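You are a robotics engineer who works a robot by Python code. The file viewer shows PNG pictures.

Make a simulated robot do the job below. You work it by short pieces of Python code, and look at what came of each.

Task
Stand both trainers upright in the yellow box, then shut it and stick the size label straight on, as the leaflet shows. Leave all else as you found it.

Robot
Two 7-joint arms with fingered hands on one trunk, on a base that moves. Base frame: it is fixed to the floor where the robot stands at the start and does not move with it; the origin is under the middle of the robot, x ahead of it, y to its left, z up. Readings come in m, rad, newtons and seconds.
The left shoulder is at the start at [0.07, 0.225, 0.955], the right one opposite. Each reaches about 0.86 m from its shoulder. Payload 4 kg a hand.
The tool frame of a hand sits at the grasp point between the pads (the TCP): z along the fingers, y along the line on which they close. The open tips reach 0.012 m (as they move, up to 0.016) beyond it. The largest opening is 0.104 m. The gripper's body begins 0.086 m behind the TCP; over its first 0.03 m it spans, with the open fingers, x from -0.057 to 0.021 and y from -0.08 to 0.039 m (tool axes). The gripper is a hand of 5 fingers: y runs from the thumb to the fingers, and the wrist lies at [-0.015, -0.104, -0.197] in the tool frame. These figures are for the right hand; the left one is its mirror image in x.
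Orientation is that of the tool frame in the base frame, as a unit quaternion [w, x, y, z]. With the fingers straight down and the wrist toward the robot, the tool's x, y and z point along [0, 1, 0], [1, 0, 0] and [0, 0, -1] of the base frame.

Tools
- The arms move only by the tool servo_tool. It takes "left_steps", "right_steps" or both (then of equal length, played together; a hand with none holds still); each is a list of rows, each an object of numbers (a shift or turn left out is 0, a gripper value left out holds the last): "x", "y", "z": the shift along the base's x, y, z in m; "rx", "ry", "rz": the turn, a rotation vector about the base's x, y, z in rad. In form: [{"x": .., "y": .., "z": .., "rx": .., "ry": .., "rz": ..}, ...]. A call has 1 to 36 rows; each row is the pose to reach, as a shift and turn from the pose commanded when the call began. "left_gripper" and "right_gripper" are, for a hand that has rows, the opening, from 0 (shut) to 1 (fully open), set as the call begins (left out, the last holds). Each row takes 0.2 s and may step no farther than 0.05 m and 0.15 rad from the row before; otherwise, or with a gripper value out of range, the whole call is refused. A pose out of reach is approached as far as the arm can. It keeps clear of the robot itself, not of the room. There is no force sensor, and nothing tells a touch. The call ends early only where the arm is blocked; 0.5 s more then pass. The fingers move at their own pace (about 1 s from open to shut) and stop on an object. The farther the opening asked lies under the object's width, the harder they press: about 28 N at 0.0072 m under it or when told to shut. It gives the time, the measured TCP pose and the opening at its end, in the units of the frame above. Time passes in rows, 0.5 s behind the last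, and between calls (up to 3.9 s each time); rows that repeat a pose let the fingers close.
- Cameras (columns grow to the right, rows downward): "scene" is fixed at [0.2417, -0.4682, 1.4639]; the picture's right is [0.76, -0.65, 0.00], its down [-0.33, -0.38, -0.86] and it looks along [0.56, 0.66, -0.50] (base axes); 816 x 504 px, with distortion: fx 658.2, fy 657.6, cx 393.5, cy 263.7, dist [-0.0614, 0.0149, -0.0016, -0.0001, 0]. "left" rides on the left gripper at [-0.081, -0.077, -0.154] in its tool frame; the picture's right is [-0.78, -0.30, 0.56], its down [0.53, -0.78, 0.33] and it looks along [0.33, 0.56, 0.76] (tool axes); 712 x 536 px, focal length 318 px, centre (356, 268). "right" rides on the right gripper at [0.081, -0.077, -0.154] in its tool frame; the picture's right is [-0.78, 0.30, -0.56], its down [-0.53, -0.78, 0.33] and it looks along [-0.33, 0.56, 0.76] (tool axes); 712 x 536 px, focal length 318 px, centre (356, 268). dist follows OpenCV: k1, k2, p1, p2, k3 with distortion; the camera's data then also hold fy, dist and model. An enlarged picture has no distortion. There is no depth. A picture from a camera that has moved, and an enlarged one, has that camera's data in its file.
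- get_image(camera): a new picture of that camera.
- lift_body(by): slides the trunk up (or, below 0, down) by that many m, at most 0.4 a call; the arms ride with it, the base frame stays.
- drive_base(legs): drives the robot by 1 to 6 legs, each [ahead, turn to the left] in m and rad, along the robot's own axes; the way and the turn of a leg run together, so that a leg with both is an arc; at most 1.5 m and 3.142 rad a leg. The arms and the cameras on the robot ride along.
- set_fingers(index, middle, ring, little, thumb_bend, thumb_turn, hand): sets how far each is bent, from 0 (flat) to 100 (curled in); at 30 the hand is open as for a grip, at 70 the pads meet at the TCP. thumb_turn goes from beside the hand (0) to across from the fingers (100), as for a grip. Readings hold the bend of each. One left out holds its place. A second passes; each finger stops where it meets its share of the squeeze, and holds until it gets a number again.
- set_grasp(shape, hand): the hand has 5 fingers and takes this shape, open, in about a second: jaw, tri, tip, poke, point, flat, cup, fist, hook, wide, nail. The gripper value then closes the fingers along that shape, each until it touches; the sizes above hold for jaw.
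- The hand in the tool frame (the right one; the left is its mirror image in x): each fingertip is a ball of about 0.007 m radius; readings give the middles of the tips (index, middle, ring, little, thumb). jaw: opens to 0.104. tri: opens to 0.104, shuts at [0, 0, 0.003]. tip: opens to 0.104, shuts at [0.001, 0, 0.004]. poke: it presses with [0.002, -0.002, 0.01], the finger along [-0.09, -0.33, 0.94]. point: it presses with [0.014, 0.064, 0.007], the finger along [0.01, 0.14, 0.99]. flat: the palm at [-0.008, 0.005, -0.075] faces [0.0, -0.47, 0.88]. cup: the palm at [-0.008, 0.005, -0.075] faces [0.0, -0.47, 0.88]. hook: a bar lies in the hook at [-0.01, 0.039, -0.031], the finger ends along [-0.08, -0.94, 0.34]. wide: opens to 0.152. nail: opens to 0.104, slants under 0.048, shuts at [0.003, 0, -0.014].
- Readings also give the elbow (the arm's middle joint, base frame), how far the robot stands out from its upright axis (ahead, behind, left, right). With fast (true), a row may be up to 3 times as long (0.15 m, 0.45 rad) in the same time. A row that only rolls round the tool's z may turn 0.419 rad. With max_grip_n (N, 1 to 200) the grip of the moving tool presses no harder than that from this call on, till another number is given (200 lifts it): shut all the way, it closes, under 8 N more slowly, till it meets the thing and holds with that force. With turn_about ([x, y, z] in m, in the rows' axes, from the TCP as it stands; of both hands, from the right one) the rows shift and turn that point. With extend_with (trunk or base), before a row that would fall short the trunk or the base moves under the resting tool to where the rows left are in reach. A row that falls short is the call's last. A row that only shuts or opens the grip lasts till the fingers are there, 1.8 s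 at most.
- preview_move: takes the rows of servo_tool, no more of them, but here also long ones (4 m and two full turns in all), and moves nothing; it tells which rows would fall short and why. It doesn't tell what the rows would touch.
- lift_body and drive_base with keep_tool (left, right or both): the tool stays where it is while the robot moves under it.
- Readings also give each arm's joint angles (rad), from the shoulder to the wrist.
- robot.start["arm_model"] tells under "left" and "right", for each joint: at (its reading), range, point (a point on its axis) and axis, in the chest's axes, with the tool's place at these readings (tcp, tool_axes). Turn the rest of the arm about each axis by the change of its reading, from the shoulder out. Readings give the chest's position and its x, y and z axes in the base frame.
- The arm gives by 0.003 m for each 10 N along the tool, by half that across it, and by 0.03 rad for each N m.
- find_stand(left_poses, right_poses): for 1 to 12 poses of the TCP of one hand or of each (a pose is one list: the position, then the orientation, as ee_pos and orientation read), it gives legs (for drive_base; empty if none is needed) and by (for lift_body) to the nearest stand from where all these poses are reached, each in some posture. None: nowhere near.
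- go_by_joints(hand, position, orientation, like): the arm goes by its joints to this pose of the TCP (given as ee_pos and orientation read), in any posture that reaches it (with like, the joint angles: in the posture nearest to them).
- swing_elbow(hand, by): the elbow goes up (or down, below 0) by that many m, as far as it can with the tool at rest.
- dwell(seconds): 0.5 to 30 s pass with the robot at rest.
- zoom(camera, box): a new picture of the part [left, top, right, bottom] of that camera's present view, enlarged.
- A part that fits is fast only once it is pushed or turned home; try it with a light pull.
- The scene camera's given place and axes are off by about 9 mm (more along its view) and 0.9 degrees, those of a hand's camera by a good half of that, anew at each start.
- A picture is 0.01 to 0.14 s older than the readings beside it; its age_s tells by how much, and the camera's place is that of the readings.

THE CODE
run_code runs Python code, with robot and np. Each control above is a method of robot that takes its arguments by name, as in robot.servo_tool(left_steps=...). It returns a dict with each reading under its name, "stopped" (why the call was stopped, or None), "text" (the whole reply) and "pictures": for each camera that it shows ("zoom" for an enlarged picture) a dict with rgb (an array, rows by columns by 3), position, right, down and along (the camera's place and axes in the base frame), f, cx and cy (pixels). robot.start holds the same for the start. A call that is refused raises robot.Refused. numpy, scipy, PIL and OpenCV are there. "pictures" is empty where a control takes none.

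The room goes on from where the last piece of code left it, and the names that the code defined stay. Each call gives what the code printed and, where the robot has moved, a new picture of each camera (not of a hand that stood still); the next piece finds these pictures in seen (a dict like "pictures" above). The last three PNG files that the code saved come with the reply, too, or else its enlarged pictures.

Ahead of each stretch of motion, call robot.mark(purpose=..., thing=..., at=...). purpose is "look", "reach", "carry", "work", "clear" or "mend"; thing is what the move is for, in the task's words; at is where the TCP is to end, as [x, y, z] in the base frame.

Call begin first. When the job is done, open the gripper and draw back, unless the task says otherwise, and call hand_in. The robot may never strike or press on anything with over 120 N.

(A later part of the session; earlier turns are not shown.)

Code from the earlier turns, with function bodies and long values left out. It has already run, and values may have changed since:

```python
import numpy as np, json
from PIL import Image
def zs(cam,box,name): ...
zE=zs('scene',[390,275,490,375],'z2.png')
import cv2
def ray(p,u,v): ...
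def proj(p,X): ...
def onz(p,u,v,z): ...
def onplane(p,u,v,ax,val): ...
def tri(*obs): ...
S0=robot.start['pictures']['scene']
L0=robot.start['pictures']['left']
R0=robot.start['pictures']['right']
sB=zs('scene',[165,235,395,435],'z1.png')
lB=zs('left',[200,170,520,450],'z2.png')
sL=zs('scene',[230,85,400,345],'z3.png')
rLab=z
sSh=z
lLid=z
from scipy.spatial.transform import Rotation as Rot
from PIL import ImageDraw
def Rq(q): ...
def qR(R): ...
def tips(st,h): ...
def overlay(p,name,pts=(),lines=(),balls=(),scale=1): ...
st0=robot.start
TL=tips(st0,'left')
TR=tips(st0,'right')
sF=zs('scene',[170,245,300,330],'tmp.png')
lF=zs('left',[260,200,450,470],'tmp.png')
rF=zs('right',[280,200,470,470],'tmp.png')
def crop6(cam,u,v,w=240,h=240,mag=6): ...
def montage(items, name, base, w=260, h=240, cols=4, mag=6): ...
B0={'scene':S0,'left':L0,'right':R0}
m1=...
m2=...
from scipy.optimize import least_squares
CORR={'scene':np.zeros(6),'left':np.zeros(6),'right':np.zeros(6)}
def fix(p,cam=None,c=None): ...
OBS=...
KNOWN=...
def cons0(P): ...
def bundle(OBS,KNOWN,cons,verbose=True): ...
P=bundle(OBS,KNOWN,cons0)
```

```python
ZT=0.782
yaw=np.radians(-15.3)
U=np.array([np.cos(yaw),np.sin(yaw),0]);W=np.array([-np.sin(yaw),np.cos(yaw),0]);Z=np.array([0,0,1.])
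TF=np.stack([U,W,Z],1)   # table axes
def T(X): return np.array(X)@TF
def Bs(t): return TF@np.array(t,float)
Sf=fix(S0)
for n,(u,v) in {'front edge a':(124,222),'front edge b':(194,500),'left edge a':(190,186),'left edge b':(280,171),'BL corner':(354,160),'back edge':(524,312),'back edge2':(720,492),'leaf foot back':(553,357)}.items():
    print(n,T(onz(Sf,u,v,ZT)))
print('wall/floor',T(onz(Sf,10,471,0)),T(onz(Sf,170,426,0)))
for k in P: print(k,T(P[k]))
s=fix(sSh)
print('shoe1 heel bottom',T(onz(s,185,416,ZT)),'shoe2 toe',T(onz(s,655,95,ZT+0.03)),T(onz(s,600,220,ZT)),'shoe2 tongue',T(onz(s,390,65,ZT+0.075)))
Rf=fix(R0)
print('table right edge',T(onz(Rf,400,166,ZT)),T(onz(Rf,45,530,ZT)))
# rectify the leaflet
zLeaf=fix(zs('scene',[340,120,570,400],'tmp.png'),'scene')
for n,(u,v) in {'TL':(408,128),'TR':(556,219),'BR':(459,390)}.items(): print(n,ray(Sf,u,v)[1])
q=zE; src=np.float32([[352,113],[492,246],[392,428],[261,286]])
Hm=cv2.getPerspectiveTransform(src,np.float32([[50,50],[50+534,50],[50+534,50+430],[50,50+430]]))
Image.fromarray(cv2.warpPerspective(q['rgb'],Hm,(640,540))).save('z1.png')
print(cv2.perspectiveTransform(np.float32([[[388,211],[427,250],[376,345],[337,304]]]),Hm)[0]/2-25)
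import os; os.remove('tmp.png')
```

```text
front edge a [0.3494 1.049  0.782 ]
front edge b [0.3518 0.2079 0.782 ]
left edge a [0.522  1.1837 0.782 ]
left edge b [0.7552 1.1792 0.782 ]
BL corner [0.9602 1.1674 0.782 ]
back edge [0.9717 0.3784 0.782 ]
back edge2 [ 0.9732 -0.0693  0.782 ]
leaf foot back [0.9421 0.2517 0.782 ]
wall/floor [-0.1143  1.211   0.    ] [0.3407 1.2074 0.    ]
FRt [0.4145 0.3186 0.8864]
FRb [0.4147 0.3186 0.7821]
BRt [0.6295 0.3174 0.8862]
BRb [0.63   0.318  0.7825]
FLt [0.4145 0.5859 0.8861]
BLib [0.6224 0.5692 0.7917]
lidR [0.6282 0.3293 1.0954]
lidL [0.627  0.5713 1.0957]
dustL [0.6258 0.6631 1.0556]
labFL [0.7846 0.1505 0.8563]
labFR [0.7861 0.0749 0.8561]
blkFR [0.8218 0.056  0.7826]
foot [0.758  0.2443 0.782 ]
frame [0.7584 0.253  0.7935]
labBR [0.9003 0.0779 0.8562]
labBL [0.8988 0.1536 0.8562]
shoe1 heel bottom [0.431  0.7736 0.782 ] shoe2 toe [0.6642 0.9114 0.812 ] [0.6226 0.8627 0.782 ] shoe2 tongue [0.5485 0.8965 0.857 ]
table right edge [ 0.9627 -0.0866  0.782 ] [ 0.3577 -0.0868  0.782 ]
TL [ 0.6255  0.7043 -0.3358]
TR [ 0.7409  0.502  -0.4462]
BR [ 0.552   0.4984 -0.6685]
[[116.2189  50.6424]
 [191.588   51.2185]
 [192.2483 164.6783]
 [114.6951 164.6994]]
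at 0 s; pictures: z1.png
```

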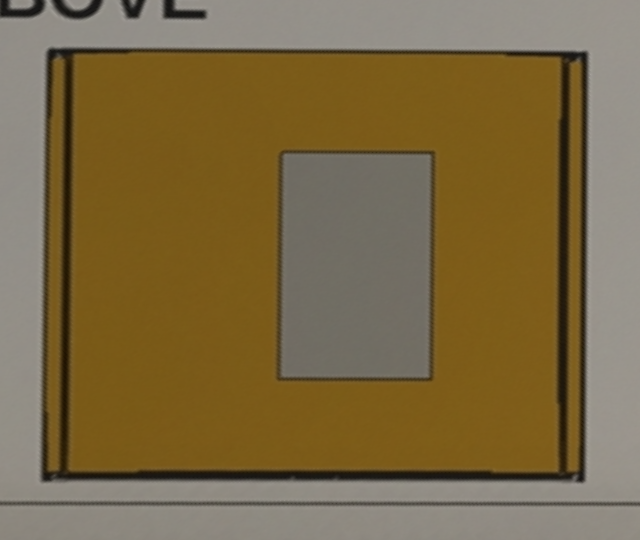

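```python
AM=robot.start['arm_model']
def fk(h,q,chest=None):
    m=AM[h];R=np.eye(3);t=np.zeros(3);pts=[]
    for i in range(7):
        a=np.array(m['axis'][i]);a=a/np.linalg.norm(a);p=np.array(m['point'][i])
        pts.append(R@p+t)
        Ri=Rot.from_rotvec(a*(q[i]-m['at'][i])).as_matrix()
        t=R@(p-Ri@p)+t;R=R@Ri
    X=R@np.array(m['tcp'])+t;Rt=R@np.array(m['tool_axes']).T;pts=np.array(pts)
    if chest is not None:
        c,A=chest;X=c+A@X;Rt=A@Rt;pts=c+pts@A.T
    return X,Rt,pts
def chest_of(st): return np.array(st['chest position']),np.array(st['chest axes']).T
def ik(h,X,R,chest,q0,wq=0.02):
    rg=np.array(AM[h]['range']);q0=np.clip(np.array(q0,float),rg[:,0]+1e-3,rg[:,1]-1e-3)
    def f(q):
        x,r,_=fk(h,q,chest)
        return np.concatenate([(x-X)*10,Rot.from_matrix(r@R.T).as_rotvec()*2,wq*(q-q0)])
    s=least_squares(f,q0,bounds=(rg[:,0],rg[:,1]))
    x,r,pts=fk(h,s.x,chest)
    return s.x,np.linalg.norm(x-X),Rot.from_matrix(r@R.T).magnitude(),pts
def frame(y,z):
    z=np.array(z,float);z/=np.linalg.norm(z);y=np.array(y,float);y=y-z*(y@z);y/=np.linalg.norm(y)
    return np.stack([np.cross(y,z),y,z],1)
def pose(X,R): return [float(v) for v in X]+qR(R)
Rsh=frame(-W,-Z)
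Rlab=frame(-Z,U)
lp=[pose(Bs([0.52,0.77,0.82]),Rsh),pose(Bs([0.56,0.9,0.82]),Rsh),pose(Bs([0.52,0.40,0.82]),Rsh),pose(Bs([0.52,0.40,0.98]),Rsh),pose(Bs([0.56,0.9,0.98]),Rsh)]
rp=[pose(Bs([0.80,0.113,0.856]),Rlab),pose(Bs([0.48,0.43,0.92]),Rlab)]
print(robot.find_stand(left_poses=lp,right_poses=rp))
for hz in (1.05,1.15,1.25):
  ch=(Bs([0.0,0.5,hz]),TF)
  for p in lp:
    q,e,er,pts=ik('left',np.array(p[:3]),Rq(p[3:]),ch,st0['left_joint angles']);print(hz,q.round(2),round(e,4),round(er,3),T(pts[3]))
  for p in rp:
    q,e,er,pts=ik('right',np.array(p[:3]),Rq(p[3:]),ch,[1,0.5,0,1,1,-1,-2]);print(hz,'R',q.round(2),round(e,4),round(er,3),T(pts[3]))
a=zs('left',[500,400,712,536],'z1.png');b=zs('right',[0,380,220,536],'z2.png');c=zs('scene',[0,380,220,504],'z3.png')
```

```text
{'stopped': None, 'text': 'legs: [[0.0, 0.785], [0.5303, 0.0], [0.0, -0.785]]\nby: 0.3', 'legs': [[0.0, 0.785], [0.5303, 0.0], [0.0, -0.785]], 'by': 0.3, 'pictures': {}}
1.05 [ 0.84  0.8  -0.51  1.53  1.63 -1.7  -1.06] 0.0 0.0 [0.257  0.9559 0.9052]
1.05 [ 1.02  0.83 -0.54  1.02  1.59 -1.85 -1.47] 0.0 0.0 [0.2762 0.9607 0.9442]
1.05 [ 1.12  0.12 -1.01  1.4   1.33 -1.37 -0.5 ] 0.0 0.0 [0.3716 0.7489 0.917 ]
1.05 [ 1.39  0.03 -0.84  1.32  1.43 -1.61 -0.4 ] 0.0 0.0 [0.3971 0.7213 1.0027]
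1.05 [ 1.47  0.85 -0.79  0.92  1.77 -2.01 -1.32] 0.0001 0.0 [0.2993 0.9629 1.04  ]
1.05 R [ 0.93  0.62 -0.58  1.14  0.68 -0.9  -2.93] 0.0 0.0 [0.3002 0.0918 0.8996]
1.05 R [ 1.16  0.42 -1.32  2.39  0.36 -2.01 -1.66] 0.0001 0.0 [0.3548 0.1577 0.9304]
1.15 [ 0.7   0.8  -0.6   1.45  1.58 -1.52 -1.22] 0.0 0.0 [0.237  0.9533 0.979 ]
1.15 [ 0.89  0.78 -0.57  0.91  1.56 -1.69 -1.64] 0.0001 0.0 [0.2692 0.9494 1.0114]
1.15 [ 0.99  0.13 -1.09  1.31  1.27 -1.21 -0.63] 0.0 0.0 [0.35   0.7507 0.9764]
1.15 [ 1.21  0.1  -0.95  1.4   1.36 -1.46 -0.45] 0.0 0.0 [0.3831 0.7413 1.0456]
1.15 [ 1.14  0.82 -0.53  1.02  1.6  -1.94 -1.4 ] 0.0 0.0 [0.2873 0.9603 1.0684]
1.15 R [ 0.84  0.56 -0.62  0.97  0.67 -0.66 -2.97] 0.0 0.0 [0.2928 0.1092 0.971 ]
1.15 R [ 0.59  0.4  -1.16  2.3  -0.16 -1.8  -1.99] 0.0 0.0 [0.2498 0.164  0.896 ]
1.25 [ 0.62  0.72 -0.66  1.26  1.53 -1.37 -1.42] 0.0 0.0 [0.2317 0.9329 1.0503]
1.25 [ 0.87  0.65 -0.6   0.61  1.5  -1.56 -1.88] 0.0001 0.001 [0.2854 0.9166 1.0883]
1.25 [ 0.87  0.08 -1.13  1.11  1.25 -1.06 -0.82] 0.0001 0.0 [0.3271 0.734  1.0426]
1.25 [ 1.07  0.13 -1.04  1.38  1.3  -1.3  -0.55] 0.0 0.0 [0.3632 0.7514 1.0998]
1.25 [ 0.96  0.82 -0.55  0.99  1.58 -1.78 -1.53] 0.0001 0.0 [0.2714 0.9581 1.1302]
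1.25 R [ 0.93  0.49 -1.06  0.59  0.99 -0.29 -3.  ] 0.0002 0.001 [0.3154 0.1346 1.0791]
1.25 R [ 0.31  0.4  -1.11  2.1  -0.38 -1.48 -1.99] 0.0 0.0 [0.1744 0.1615 0.9577]
at 0 s; pictures: scene, z1.png, z2.png, z3.png
```

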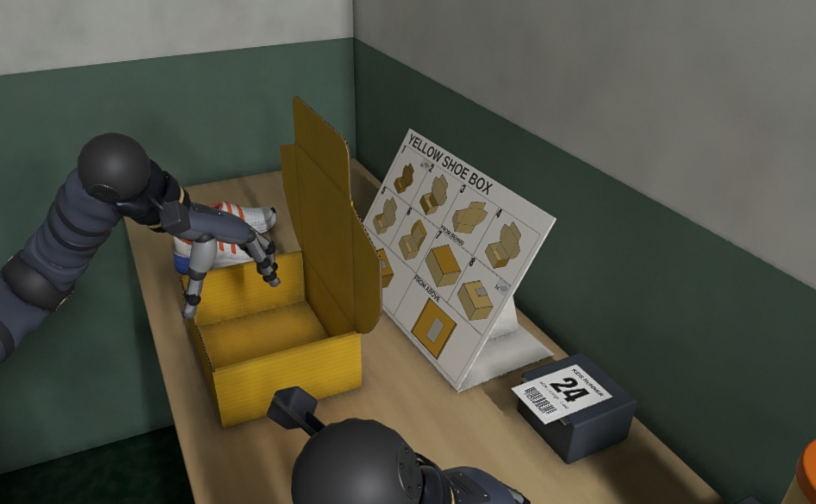

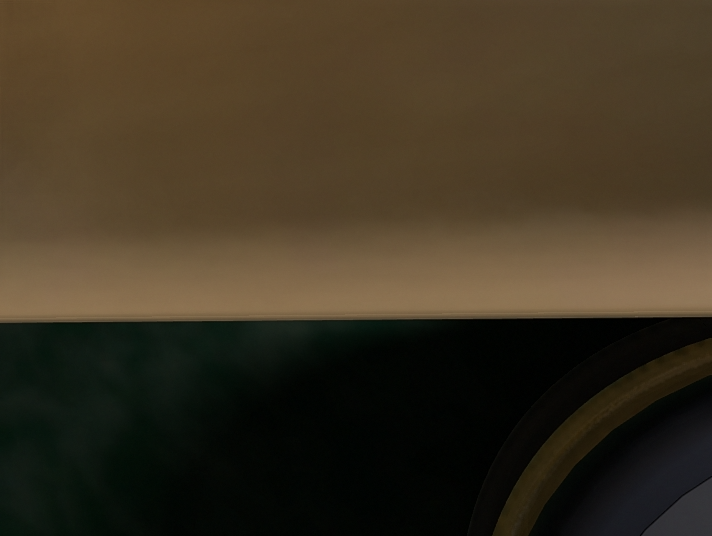

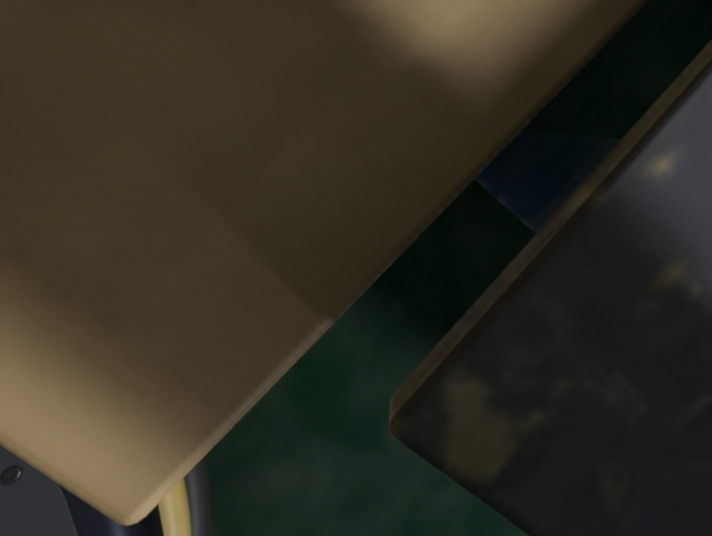

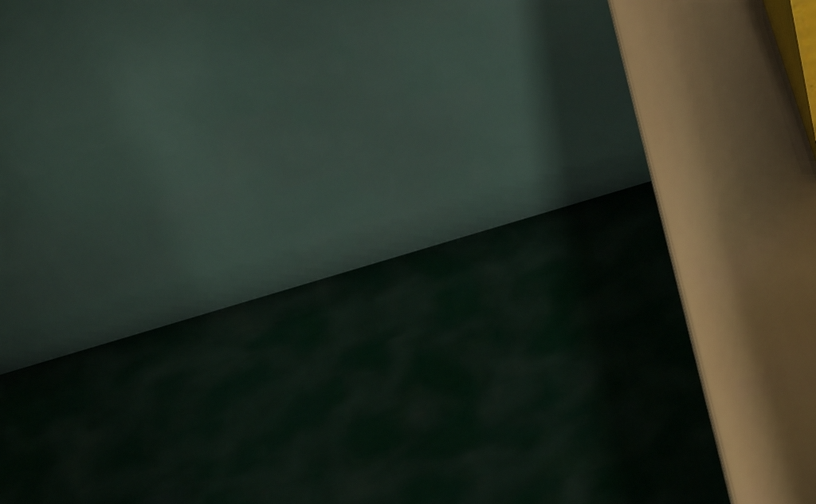

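```python
robot.mark(purpose='reach',thing='trainers',at=[0.5237,0.186,1.2525])
r=robot.lift_body(by=0.25)
print(r['text'])
st=r
```

```text
time: 3.8
left_ee_pos: [0.5223, 0.1861, 1.2521]
left_orientation: [0.0, 0.707, 0.707, 0.0]
left_gripper_width: 0.104
left_shape: jaw
left_bend: [30.0, 30.0, 30.0, 30.0, 30.0, 97.0]
left_fingertips: [[-0.0056, 0.0581, 0.0027], [0.0113, 0.0593, 0.0041], [0.0283, 0.0599, -0.0008], [0.0423, 0.0568, -0.0196], [-0.0002, -0.0593, 0.0021]]
left_joint angles: [1.637, 0.646, -0.817, 1.81, 1.178, -2.012, 0.899]
left_elbow: [0.3425, 0.4131, 1.234]
right_ee_pos: [0.4826, -0.2586, 1.2247]
right_orientation: [0.0, 0.707, 0.707, 0.0]
right_gripper_width: 0.1037
right_shape: jaw
right_bend: [30.0, 30.0, 30.0, 30.0, 30.0, 97.0]
right_fingertips: [[0.0061, 0.0575, 0.0029], [-0.0107, 0.0596, 0.0037], [-0.0277, 0.0579, -0.0008], [-0.0419, 0.0574, -0.0188], [0.0001, -0.0588, 0.0022]]
right_joint angles: [1.482, 0.878, -0.656, 2.0, 1.26, -2.011, 0.841]
right_elbow: [0.2936, -0.4722, 1.1979]
trunk travel left (down, up): [-0.7, 0.24]
robot x, y, heading: [0.0018, -0.0006, 0.0]
stands out: [0.599, 0.27, 0.492, 0.552]
chest position: [0.0008, -0.0006, 1.2038]
chest axes: [[1.0, 0.0, -0.0006], [0.0, 1.0, 0.0001], [0.0006, -0.0001, 1.0]]
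at 4 s; pictures: scene, right, left
```

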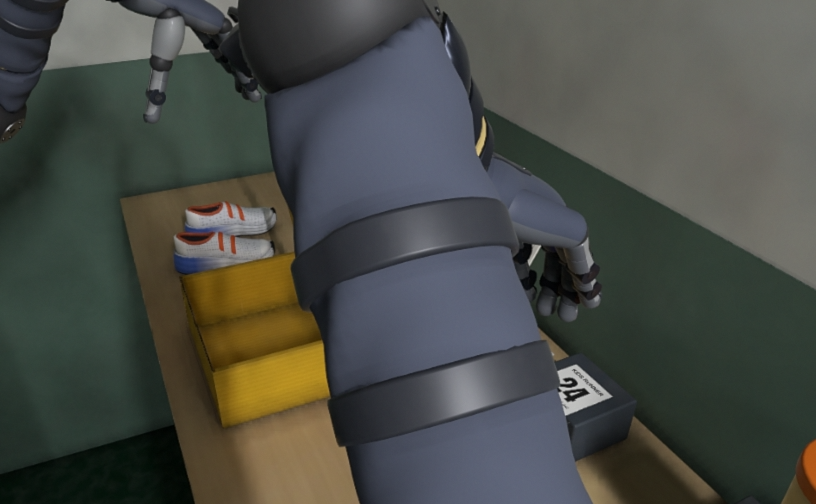

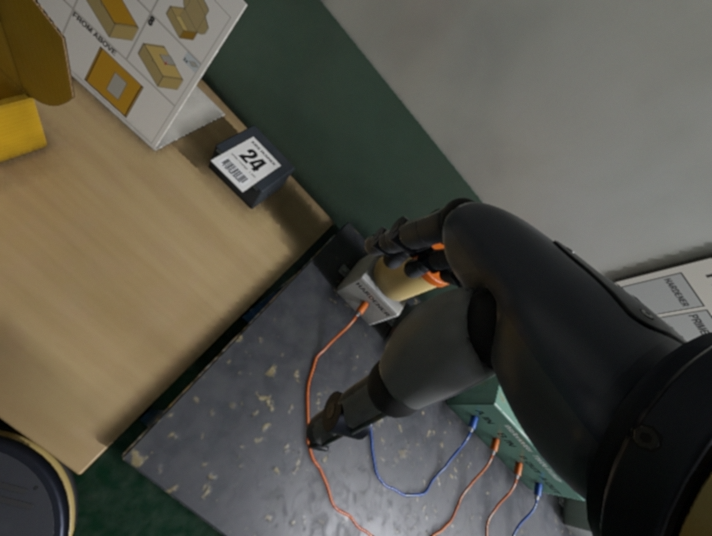

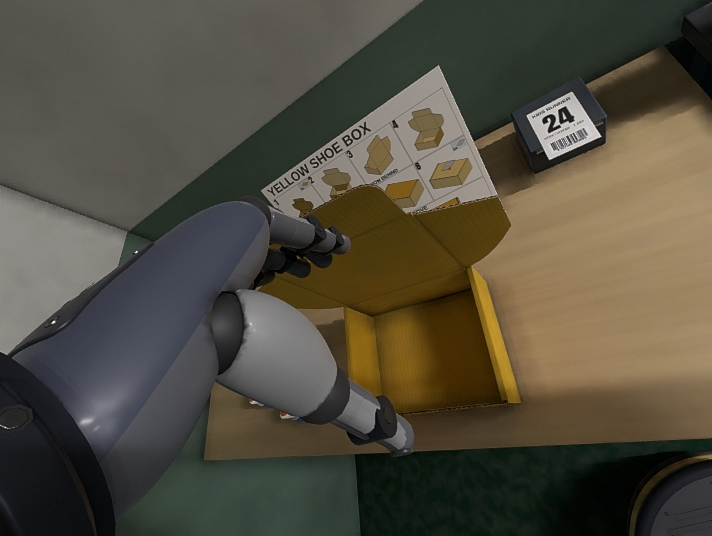

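```python
def zs(cam,box,name=None,g=None):
    p=robot.zoom(camera=cam,box=[float(b) for b in box])['pictures']['zoom'];p['cam']=cam
    if name:
        im=p['rgb'] if g is None else np.clip((p['rgb']/255.)**g*255,0,255).astype(np.uint8)
        Image.fromarray(im).save(name)
    return p
def keep():
    out={}
    for c,p in seen.items():
        if c in('scene','left','right'):
            p=dict(p);p['cam']=c;out[c]=p
    return out
B1=keep();st1=st
sSh1=zs('scene',[160,190,296,280],'z1.png')
m3=montage([('left',507,403),('left',521,402),('left',472,267),('left',374,316),
            ('left',535,118),('left',572,92),('left',550,159),('left',601,136),
            ('right',211,161),('right',242,192),('right',281,166),('right',252,138),
            ('right',156,150),('left',440,66),('right',247,5),('scene',151,116)],'z2.png',B1)
m4=montage([('scene',253,94),('scene',592,298),('scene',568,313),('scene',121,198),
            ('left',205,460),('right',79,475),('left',344,307),('right',27,96)],'z3.png',B1)
```

```text
at 4 s; pictures: z1.png, z2.png, z3.png
```

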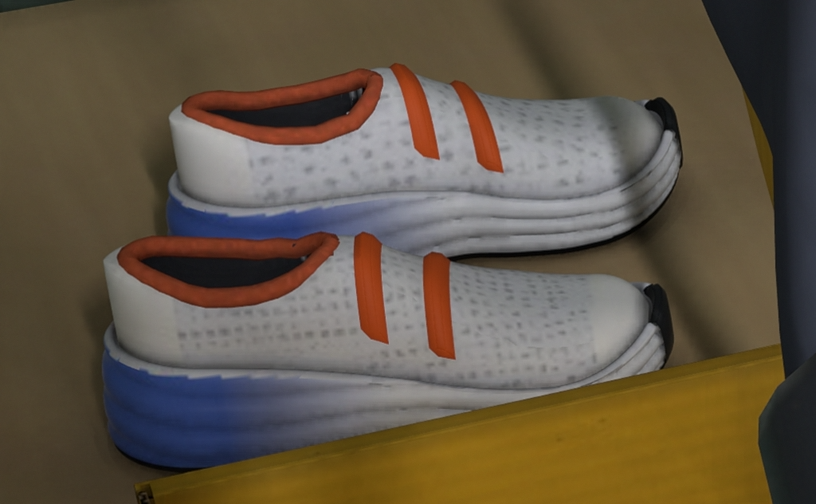

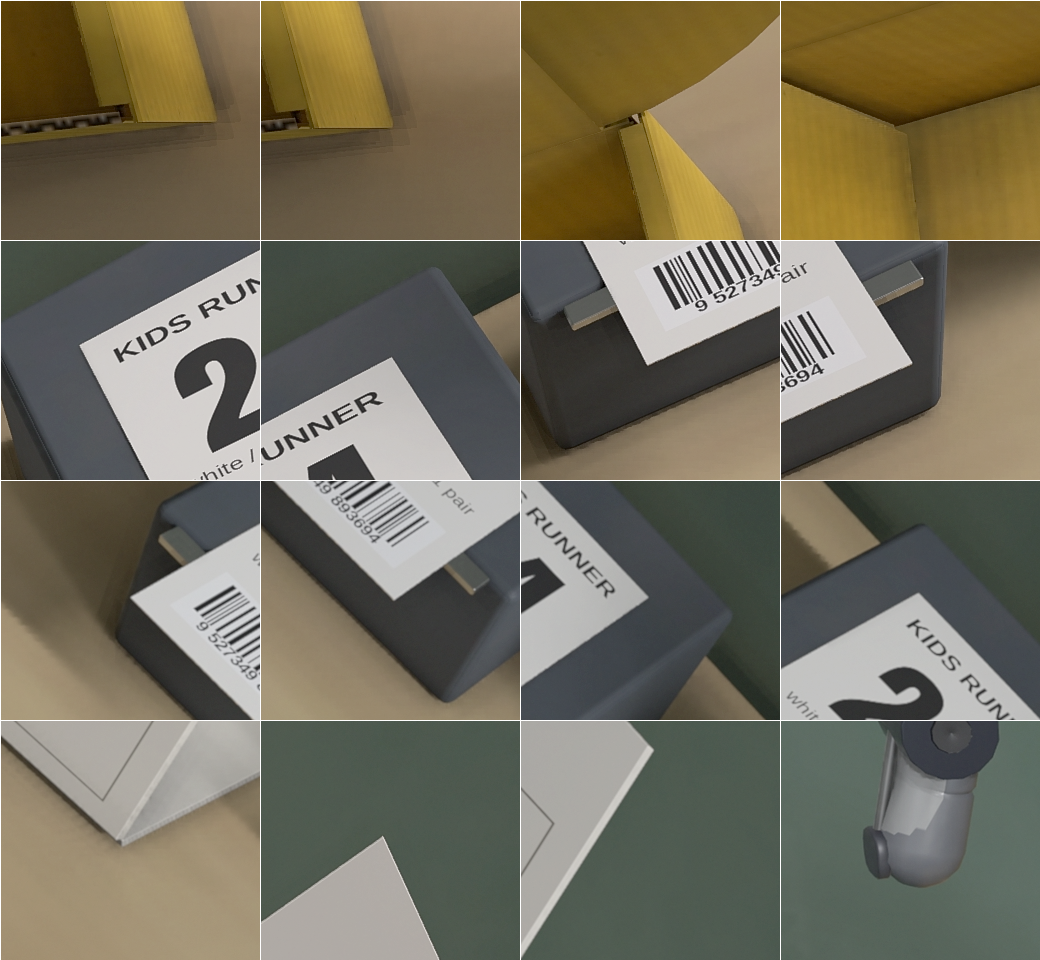

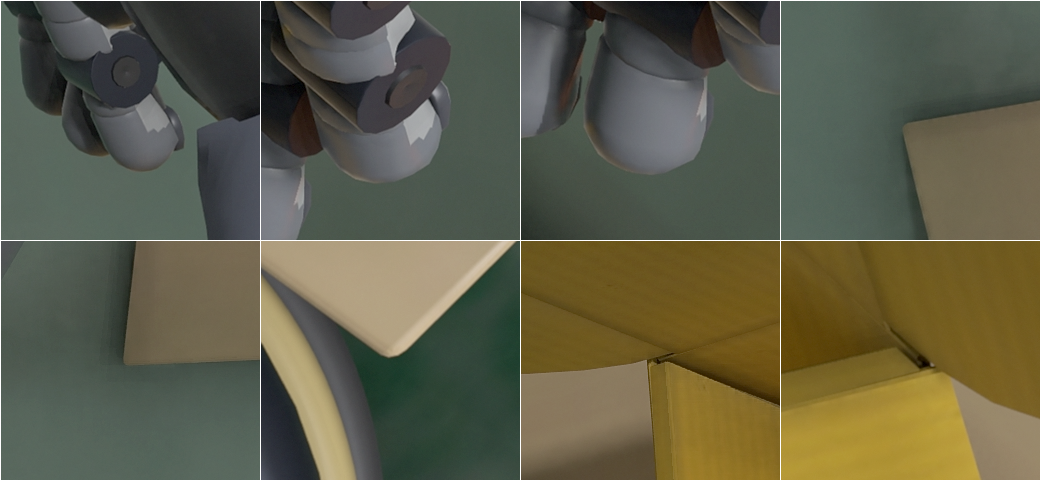

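```python
OBS['FRt'].append((m3[0],133,122));OBS['FRb'].append((m3[1],392,127));OBS['BRt']+= [(m3[2],646,112),(m4[7],942,368)]
OBS['labBL']+=[(m3[4],80,345),(m3[11],919,593)];OBS['labBR']+=[(m3[5],392,357),(m3[10],649,598)]
OBS['labFL']+=[(m3[6],646,364),(m3[8],131,597)];OBS['labFR']+=[(m3[7],912,364),(m3[9],395,600)]
OBS['foot']+=[(m3[12],122,846)];OBS['frame']+=[(m3[12],104,800)]
OBS['leafTR']=[(m3[13],383,837),(m3[14],648,747)]
OBS['tabFL']=[(m4[3],903,124),(m4[4],124,365)]
TL1=tips(st1,'left');TR1=tips(st1,'right')
KNOWN+=[(m3[15],923,847,TL1[4],0.0012),(m4[0],141,136,TL1[0],0.0012)]
print(proj(fix(m4[1]),TR1),proj(fix(m4[2]),TR1))
P=bundle(OBS,KNOWN,cons0)
for k in P: print(k,T(P[k]))
s=fix(sSh1)
for n,(u,v,z) in {'s1 heel top':(105,262,ZT+0.068),'s1 heel bot':(125,452,ZT),'s1 toe':(660,290,ZT+0.028),'s1 tongue':(330,240,ZT+0.068),'s2 heel top':(172,115,ZT+0.068),'s2 toe':(660,100,ZT+0.028),'s2 tongue':(375,75,ZT+0.068)}.items(): print(n,T(onz(s,u,v,z)))
```

```text
[[   2.8992  101.2197]
 [ 130.2842  164.3862]
 [ 250.3285  204.8515]
 [ 383.6603  126.5538]
 [-725.5895  551.7783]] [[ 404.6498   12.4776]
 [ 532.3504   75.8006]
 [ 652.6921  116.3662]
 [ 786.3542   37.8745]
 [-325.644   464.1527]]
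cost 27.49733205301503 169 72
{'scene': array([-0.0037,  0.0015, -0.0164, -0.0171, -0.0023, -0.0062]), 'left': array([ 0.0018, -0.0006,  0.0062, -0.0078, -0.011 ,  0.012 ]), 'right': array([-0.0012,  0.0025,  0.0038,  0.0017, -0.0024,  0.0067])}
FRt [0.4839 0.1985 0.886 ] [0.0009 0.001  0.0013] [0.0001, 0.0004, 0.0003]
FRb [0.4838 0.198  0.7819] [0.0009 0.001  0.0014] [0.0002, 0.0005, 0.0004]
BRt [0.6905 0.1403 0.8866] [0.0012 0.0009 0.0012] [0.0003, 0.0003, 0.0006, 0.0004]
BRb [0.692  0.1413 0.7821] [0.0015 0.0011 0.0016] [0.0016, 0.0016]
FLt [0.5542 0.4573 0.886 ] [0.0015 0.0025 0.0017] [0.0001, 0.0001]
BLib [0.7517 0.3873 0.7906] [0.0028 0.0033 0.0034] [0.0011, 0.0011]
lidR [0.6919 0.1517 1.0961] [0.0014 0.0011 0.0009] [0.0001, 0.0001]
lidL [0.7548 0.3856 1.0966] [0.0021 0.0024 0.0011] [0.0001, 0.0001]
dustL [0.7779 0.4747 1.0568] [0.0028 0.0037 0.0015] [0.0, 0.0]
labFL [ 0.7974 -0.0613  0.8559] [0.0015 0.0009 0.0011] [0.0002, 0.0003, 0.0002, 0.0003, 0.0002]
labFR [ 0.7788 -0.135   0.8558] [0.0016 0.0008 0.0012] [0.0002, 0.0001, 0.0001, 0.0003]
blkFR [ 0.8083 -0.1627  0.7823] [0.0021 0.001  0.0016] [0.0002, 0.0002]
foot [0.7966 0.0364 0.7813] [0.0015 0.001  0.0012] [0.0002, 0.0003, 0.0002, 0.0001]
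frame [0.7994 0.0448 0.7926] [0.0015 0.001  0.0013] [0.0001, 0.0002, 0.0001, 0.0002]
labBR [ 0.8893 -0.1624  0.8563] [0.0019 0.0011 0.0012] [0.0002, 0.0003, 0.0, 0.0003]
labBL [ 0.9078 -0.0888  0.8564] [0.0019 0.0011 0.0011] [0.0003, 0.0003, 0.0002, 0.0]
leafTR [0.9407 0.0053 1.0451] [0.0023 0.0013 0.0014] [0.0003, 0.0003]
tabFL [0.6536 1.0563 0.7795] [0.0041 0.0095 0.0059] [0.0, 0.0]
FRt [0.4144 0.3191 0.886 ]
FRb [0.4145 0.3186 0.7819]
BRt [0.629  0.3175 0.8866]
BRb [0.6302 0.3189 0.7821]
FLt [0.4139 0.5873 0.886 ]
BLib [0.6229 0.5719 0.7906]
lidR [0.6274 0.3289 1.0961]
lidL [0.6263 0.5711 1.0966]
dustL [0.625  0.6632 1.0568]
labFL [0.7853 0.1513 0.8559]
labFR [0.7868 0.0753 0.8558]
blkFR [0.8226 0.0564 0.7823]
foot [0.7587 0.2453 0.7813]
frame [0.7593 0.2542 0.7926]
labBR [0.9007 0.078  0.8563]
labBL [0.899  0.1539 0.8564]
leafTR [0.906  0.2534 1.0451]
tabFL [0.3517 1.1913 0.7795]
s1 heel top [0.4326 0.8007 0.85  ]
s1 heel bot [0.4259 0.785  0.782 ]
s1 toe [0.6208 0.7712 0.81  ]
s1 tongue [0.5078 0.7842 0.85  ]
s2 heel top [0.4742 0.9084 0.85  ]
s2 toe [0.6648 0.9247 0.81  ]
s2 tongue [0.5515 0.9112 0.85  ]
at 4 s; pictures: none, as the robot has not moved
```

```python
goal=Bs([0.0,0.49,0])
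Rg=Rot.from_rotvec([0,0,yaw]).as_matrix()
robot.mark(purpose='reach',thing='trainers',at=[float(v) for v in goal+Rg@np.array([0.5223,0.1861,1.2521])])
r=robot.drive_base(legs=[[0,float(np.radians(89.6))],[0.377,0],[0.183,float(-np.radians(104.9))]])
print(r['text']);st=r
print(T([*r['robot x, y, heading'][:2],0]),np.degrees(r['robot x, y, heading'][2]))
```

```text
time: 14.4
left_ee_pos: [0.6811, 0.5311, 1.2518]
left_orientation: [0.0, 0.791, 0.612, 0.0]
left_gripper_width: 0.104
left_shape: jaw
left_bend: [30.0, 30.0, 30.0, 30.0, 30.0, 97.0]
left_fingertips: [[-0.0056, 0.0581, 0.0027], [0.0113, 0.0593, 0.0041], [0.0283, 0.0599, -0.0008], [0.0423, 0.0568, -0.0196], [-0.0002, -0.0593, 0.0021]]
left_joint angles: [1.635, 0.646, -0.815, 1.81, 1.176, -2.012, 0.899]
left_elbow: [0.5633, 0.7963, 1.2356]
right_ee_pos: [0.5296, 0.1113, 1.2262]
right_orientation: [0.0, 0.791, 0.611, 0.0]
right_gripper_width: 0.1037
right_shape: jaw
right_bend: [30.0, 30.0, 30.0, 30.0, 30.0, 97.0]
right_fingertips: [[0.0061, 0.0575, 0.0029], [-0.0107, 0.0596, 0.0037], [-0.0277, 0.0579, -0.0008], [-0.0419, 0.0574, -0.0188], [0.0001, -0.0588, 0.0022]]
right_joint angles: [1.484, 0.876, -0.656, 1.998, 1.26, -2.012, 0.843]
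right_elbow: [0.2942, -0.0438, 1.1997]
trunk travel left (down, up): [-0.698, 0.242]
robot x, y, heading: [0.128, 0.484, -0.256]
stands out: [0.599, 0.27, 0.492, 0.551]
chest position: [0.1294, 0.484, 1.2034]
chest axes: [[0.9677, -0.2523, -0.0001], [0.2523, 0.9677, -0.0002], [0.0001, 0.0002, 1.0]]
cut short: leg 3
[-0.0043  0.5006  0.    ] -14.667719555349075
at 14 s; pictures: scene, right, left
```

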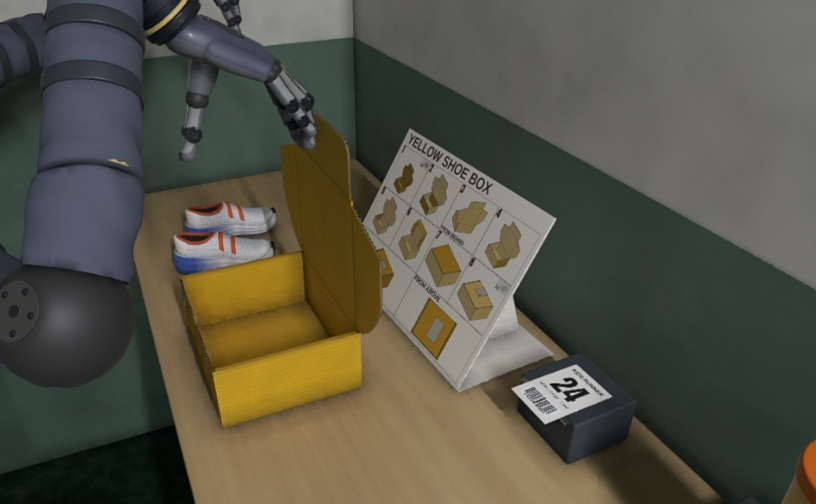

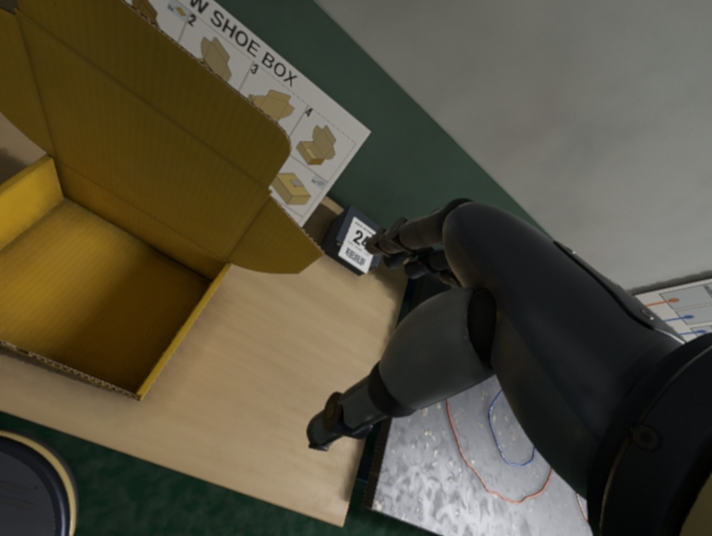

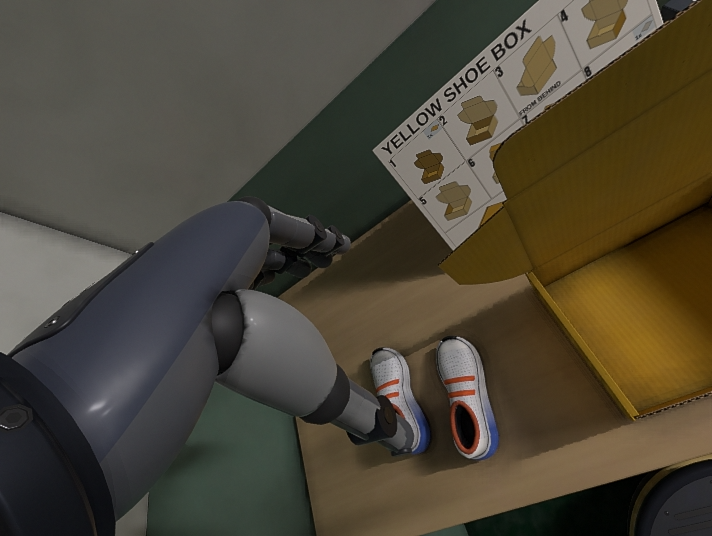

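```python
print(r['stopped'])
B2=keep();st2=st
lSh=zs('left',[345,325,525,470],'z1.png')
m5=montage([('left',634,419),('left',528,274),('left',440,266),('left',505,204),
            ('right',139,400),('right',231,264),('right',48,153),('right',64,197),
            ('right',323,253),('right',271,193),('right',20,7),('right',370,131),
            ('right',338,251),('right',366,273),('right',356,217),('left',373,150)],'z2.png',B2)
rBox=zs('right',[0,0,340,410],'z3.png',g=0.7)
```

```text
None
at 14 s; pictures: z1.png, z2.png, z3.png
```

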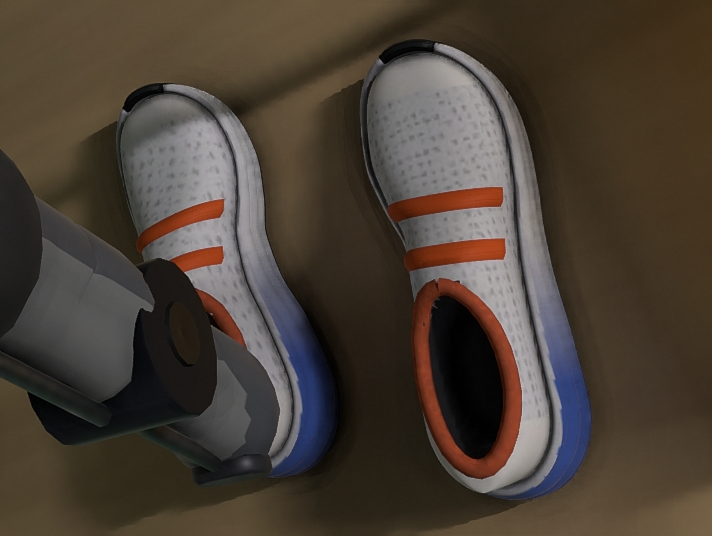

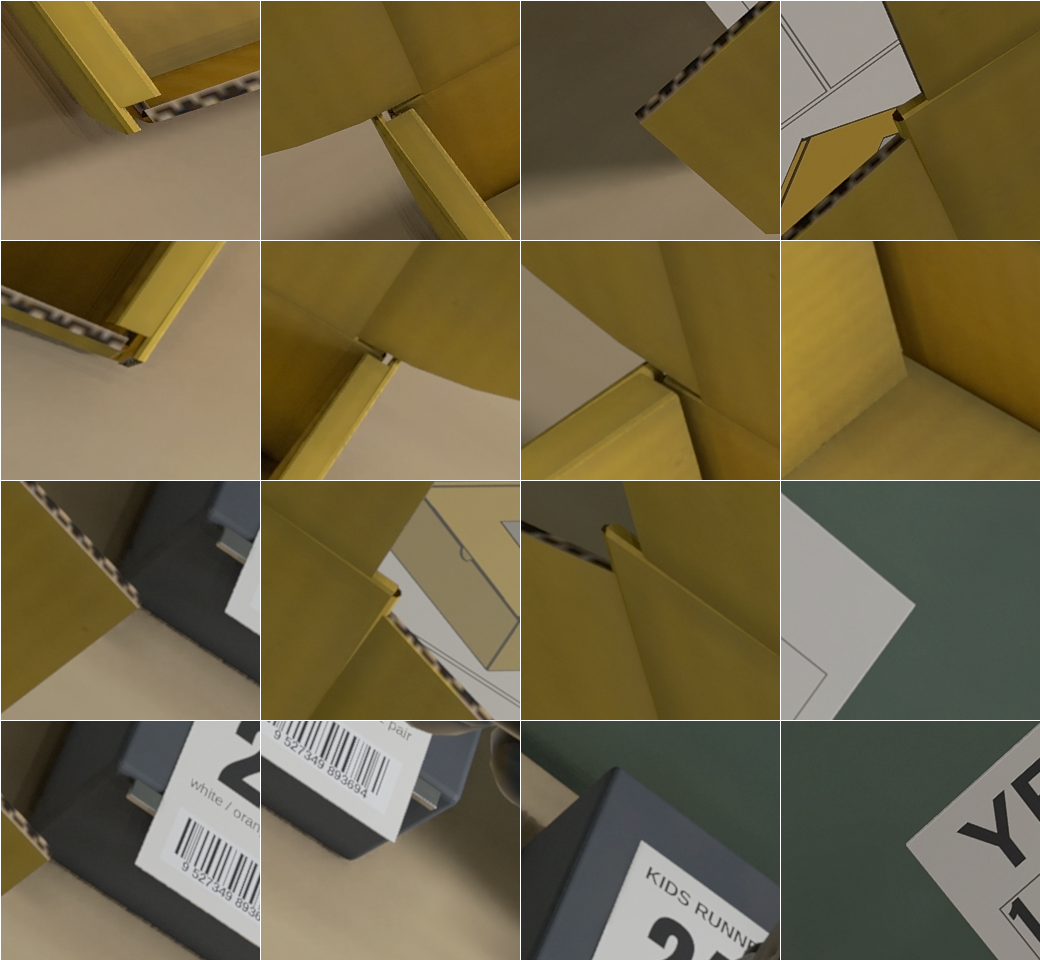

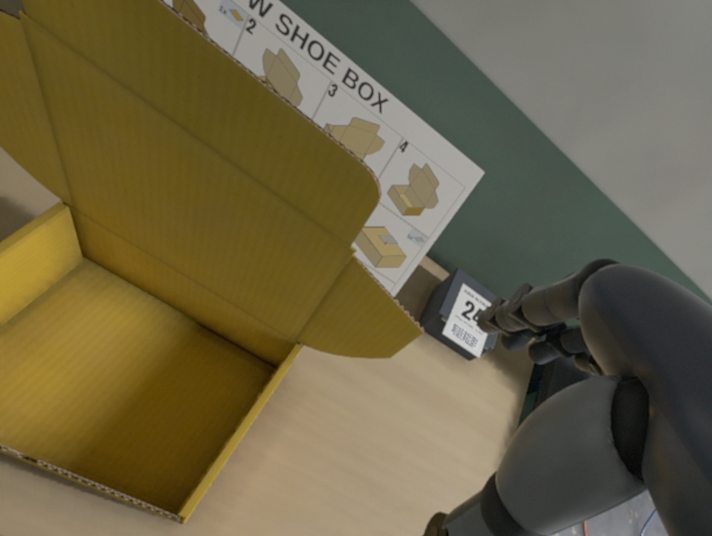

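```python
new={'FLt':[(m5[0],134,133)],'dustL':[(m5[2],638,118)],'lidL':[(m5[3],897,117),(m5[10],605,529)],'FRt':[(m5[4],143,362)],'BRt':[(m5[5],400,361)],
'lidR':[(m5[9],397,594)],'leafTR':[(m5[11],915,604)],'labFL':[(m5[12],135,864)],'labFR':[(m5[13],394,841)],'labBL':[(m5[14],641,841)]}
for k,v in new.items():
    for p,u,vv in v:
        q=fix(p);z=(P[k]-q['position'])@q['along']
        print(k,p['cam'],(proj(q,P[k])[0]-[u,vv])*z/q['f']*1000)
for k,v in new.items(): OBS[k]+=v
OBS['BLt']=[(m5[1],372,118),(m5[6],650,362),(m4[6],648,361)]
del OBS['BLib']
P=bundle(OBS,KNOWN,cons0)
for k in P: print(k,T(P[k]))
s=fix(sSh1);l=fix(lSh)
for n,o in {'s1 toe':((s,655,286),(l,407,45)),'s1 tongue':((s,330,236),(l,438,281)),'s1 heel collar':((s,122,256),(l,482,472)),'s1 stripeA end':((s,441,357),(l,503,197)),'s1 stripeB end':((s,374,342),(l,505,249)),
 's2 toe':((s,657,101),(l,143,92)),'s2 stripeA end':((s,491,171),(l,223,208)),'s2 stripeB end':((s,428,158),(l,223,255))}.items():
    X,e=tri(*o);print(n,T(X),e)
```

```text
FLt left [-1.6647 -0.4474]
dustL left [ 5.0992 -0.8336]
lidL left [ 4.1172 -1.8238]
lidL right [1.0961 1.3523]
FRt right [-2.9933  2.5537]
BRt right [0.2762 2.329 ]
lidR right [1.0831 1.303 ]
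leafTR right [0.2916 2.9766]
labFL right [0.6998 3.1512]
labFR right [0.8313 4.5031]
labBL right [0.6565 3.3876]
cost 41.91953319262585 193 72
{'scene': array([-0.0067,  0.0038, -0.0178, -0.0141,  0.0023, -0.0066]), 'left': array([ 0.0015, -0.    ,  0.0074, -0.0042, -0.0108,  0.0117]), 'right': array([-0.0021,  0.0022,  0.0016, -0.0018,  0.0001,  0.0115])}
FRt [0.4855 0.1985 0.8857] [0.0007 0.0007 0.0009] [0.0003, 0.0007, 0.0008, 0.0005]
FRb [0.4857 0.1982 0.7813] [0.0008 0.0008 0.0011] [0.0001, 0.0007, 0.0006]
BRt [0.6924 0.1408 0.8861] [0.0007 0.0006 0.0008] [0.0003, 0.0001, 0.001, 0.0007, 0.0006]
BRb [0.694  0.1412 0.7817] [0.0012 0.001  0.0013] [0.0014, 0.0014]
FLt [0.5555 0.4563 0.8863] [0.0008 0.0008 0.0008] [0.0003, 0.0002, 0.0004]
lidR [0.6936 0.1526 1.0954] [0.0008 0.0006 0.0007] [0.0002, 0.0003, 0.0004]
lidL [0.7585 0.3885 1.0957] [0.0007 0.0006 0.0008] [0.0002, 0.0003, 0.0005, 0.0003]
dustL [0.7828 0.4788 1.0555] [0.0008 0.0008 0.0009] [0.0002, 0.0003, 0.0004]
labFL [ 0.7992 -0.0617  0.8554] [0.0007 0.0006 0.0008] [0.0001, 0.0002, 0.0002, 0.0006, 0.0007, 0.0002]
labFR [ 0.7807 -0.1355  0.855 ] [0.0008 0.0006 0.0009] [0.0004, 0.0001, 0.0003, 0.0011, 0.0009]
blkFR [ 0.8096 -0.1637  0.7819] [0.0015 0.0007 0.0013] [0.0001, 0.0001]
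foot [0.7984 0.0361 0.781 ] [0.001  0.0007 0.001 ] [0.0003, 0.0003, 0.0003, 0.0004]
frame [0.8012 0.0445 0.7924] [0.001  0.0007 0.001 ] [0.0003, 0.0002, 0.0002, 0.0002]
labBR [ 0.8913 -0.1636  0.8558] [0.001  0.0007 0.0009] [0.0003, 0.0003, 0.0005, 0.0011]
labBL [ 0.9101 -0.0899  0.8559] [0.0008 0.0007 0.0009] [0.0001, 0.0004, 0.0001, 0.0008, 0.0003]
leafTR [0.9437 0.0044 1.0448] [0.0012 0.0007 0.0011] [0.0003, 0.0005, 0.0007]
tabFL [0.6549 1.0438 0.786 ] [0.0026 0.0077 0.0048] [0.0001, 0.0001]
BLt [0.7638 0.3998 0.8846] [0.0009 0.0008 0.0015] [0.0012, 0.0015, 0.0004]
FRt [0.4159 0.3196 0.8857]
FRb [0.4162 0.3194 0.7813]
BRt [0.6307 0.3185 0.8861]
BRb [0.6321 0.3193 0.7817]
FLt [0.4154 0.5867 0.8863]
lidR [0.6287 0.3302 1.0954]
lidL [0.6291 0.5749 1.0957]
dustL [0.6287 0.6684 1.0555]
labFL [0.7872 0.1514 0.8554]
labFR [0.7887 0.0753 0.855 ]
blkFR [0.8241 0.0558 0.7819]
foot [0.7605 0.2455 0.781 ]
frame [0.7611 0.2544 0.7924]
labBR [0.9029 0.0773 0.8558]
labBL [0.9015 0.1535 0.8559]
leafTR [0.9091 0.2533 1.0448]
tabFL [0.3562 1.1796 0.786 ]
BLt [0.6312 0.5872 0.8846]
s1 toe [0.6171 0.7523 0.8236] [0.0008, 0.0008]
s1 tongue [0.5106 0.7789 0.8553] [0.0003, 0.0003]
s1 heel collar [0.441  0.7959 0.8544] [0.0002, 0.0002]
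s1 stripeA end [0.5369 0.7456 0.8169] [0.0003, 0.0003]
s1 stripeB end [0.516  0.7539 0.8237] [0.0002, 0.0002]
s2 toe [0.6609 0.8982 0.8244] [0.0001, 0.0001]
s2 stripeA end [0.5882 0.8806 0.8166] [0.0006, 0.0006]
s2 stripeB end [0.5658 0.8862 0.8244] [0.0007, 0.0007]
at 14 s; pictures: none, as the robot has not moved
```

```python
def ortho(p,org,ex,ey,rx,ry,res=0.0004,grid=0.01,name=None,g=0.75):
    # image: right = ex , up = ey ; coordinates in table frame
    xs=np.arange(rx[0],rx[1],res*np.sign(rx[1]-rx[0]));ys=np.arange(ry[1],ry[0],-res*np.sign(ry[1]-ry[0]))
    XX,YY=np.meshgrid(xs,ys)
    Pt=np.array(org)+XX[...,None]*np.array(ex)+YY[...,None]*np.array(ey)
    uv=proj(fix(p),Pt.reshape(-1,3)@TF.T).reshape(*XX.shape,2).astype(np.float32)
    im=cv2.remap(p['rgb'],uv[...,0],uv[...,1],cv2.INTER_LINEAR)
    im=Image.fromarray(np.clip((im/255.)**g*255,0,255).astype(np.uint8));d=ImageDraw.Draw(im,'RGBA')
    if grid:
        for k in range(int(np.ceil(min(rx)/grid)),int(np.floor(max(rx)/grid))+1):
            x=abs(k*grid-rx[0])/res;d.line([x,0,x,im.height],fill=(0,255,255,110 if k%5==0 else 40))
            if k%2==0:d.text((x+1,0),'%d'%round(k*grid*1000),fill=(255,255,255))
        for k in range(int(np.ceil(min(ry)/grid)),int(np.floor(max(ry)/grid))+1):
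            y=abs(k*grid-ry[1])/res;d.line([0,y,im.width,y],fill=(0,255,255,110 if k%5==0 else 40))
            if k%2==0:d.text((0,y+1),'%d'%round(k*grid*1000),fill=(255,255,255))
    if name: im.save(name)
    return im
def top(p,z,ru,rw,name=None,**k): return ortho(p,[0,0,z],[0,1,0],[1,0,0],(rw[1],rw[0]),ru,name=name,**k)
top(lSh,0.805,(0.41,0.68),(0.70,0.97),'z1.png')
top(lSh,0.855,(0.41,0.68),(0.70,0.97),'z2.png')
ortho(sSh1,[0,0.778,0],[1,0,0],[0,0,1],(0.41,0.68),(0.76,0.92),name='z3.png')
for n,(u,v) in {'s2 heel collar':(186,108),'s2 tongue':(372,74)}.items(): print(n,T(onz(s,u,v,0.855)))
```

```text
s2 heel collar [0.4826 0.904  0.855 ]
s2 tongue [0.5528 0.9046 0.855 ]
at 14 s; pictures: z1.png, z2.png, z3.png
```

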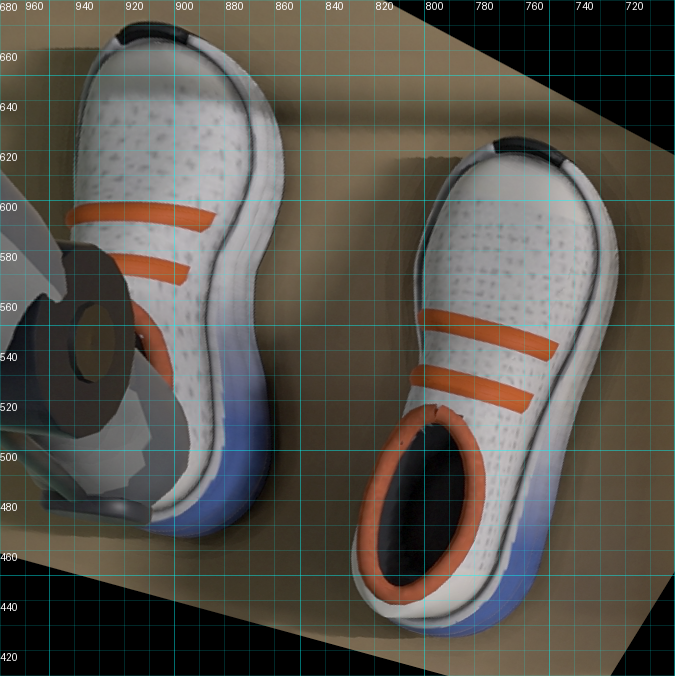

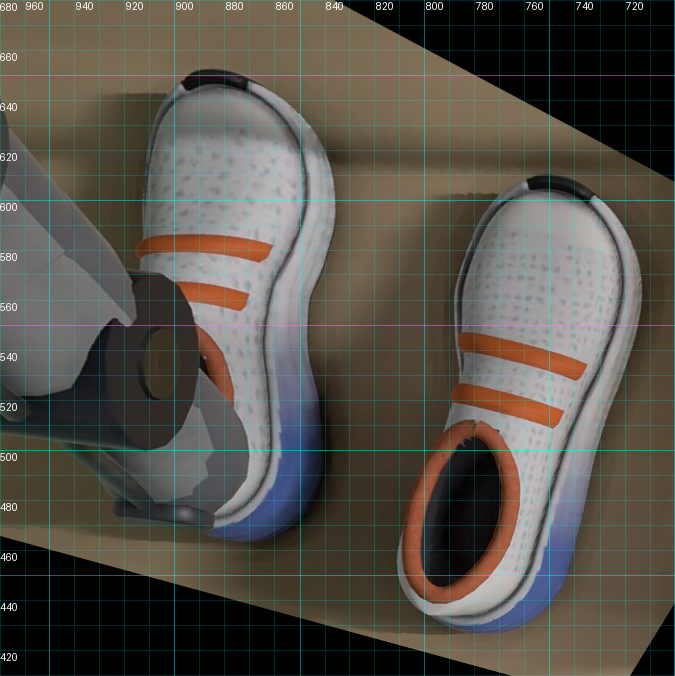

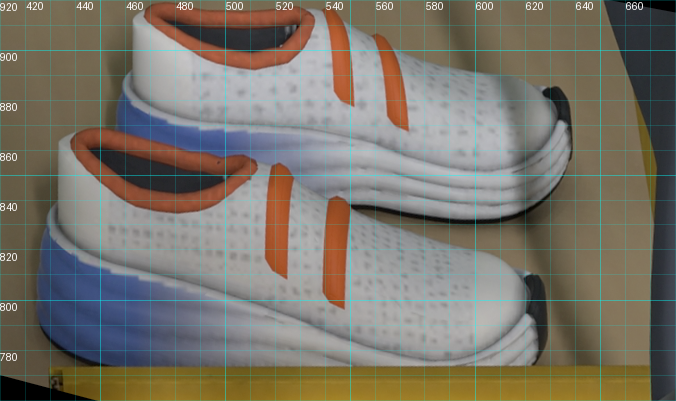

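```python
def toolview(p,st,h,x=0.0,name=None,ry=(-0.16,0.10),rz=(0.03,-0.22)):
    X=T(st[h+'_ee_pos']);R=TF.T@Rq(st[h+'_orientation'])
    return ortho(p,X+x*R[:,0],R[:,1],R[:,2],ry,rz,name=name)
sH=zs('scene',[90,0,340,170],'z2.png',g=0.7)
toolview(sH,st2,'right',0.0,'z1.png')
print(proj(fix(sH),tips(st2,'right')))
overlay(fix(sH),'z2.png',balls=[(t,0.007) for t in tips(st2,'right')])
```

```text
[[654.9246 404.4892]
 [675.3688 420.2349]
 [685.8182 424.275 ]
 [695.0949 388.3942]
 [340.2828 456.8521]]
at 14 s; pictures: z1.png, z2.png
```

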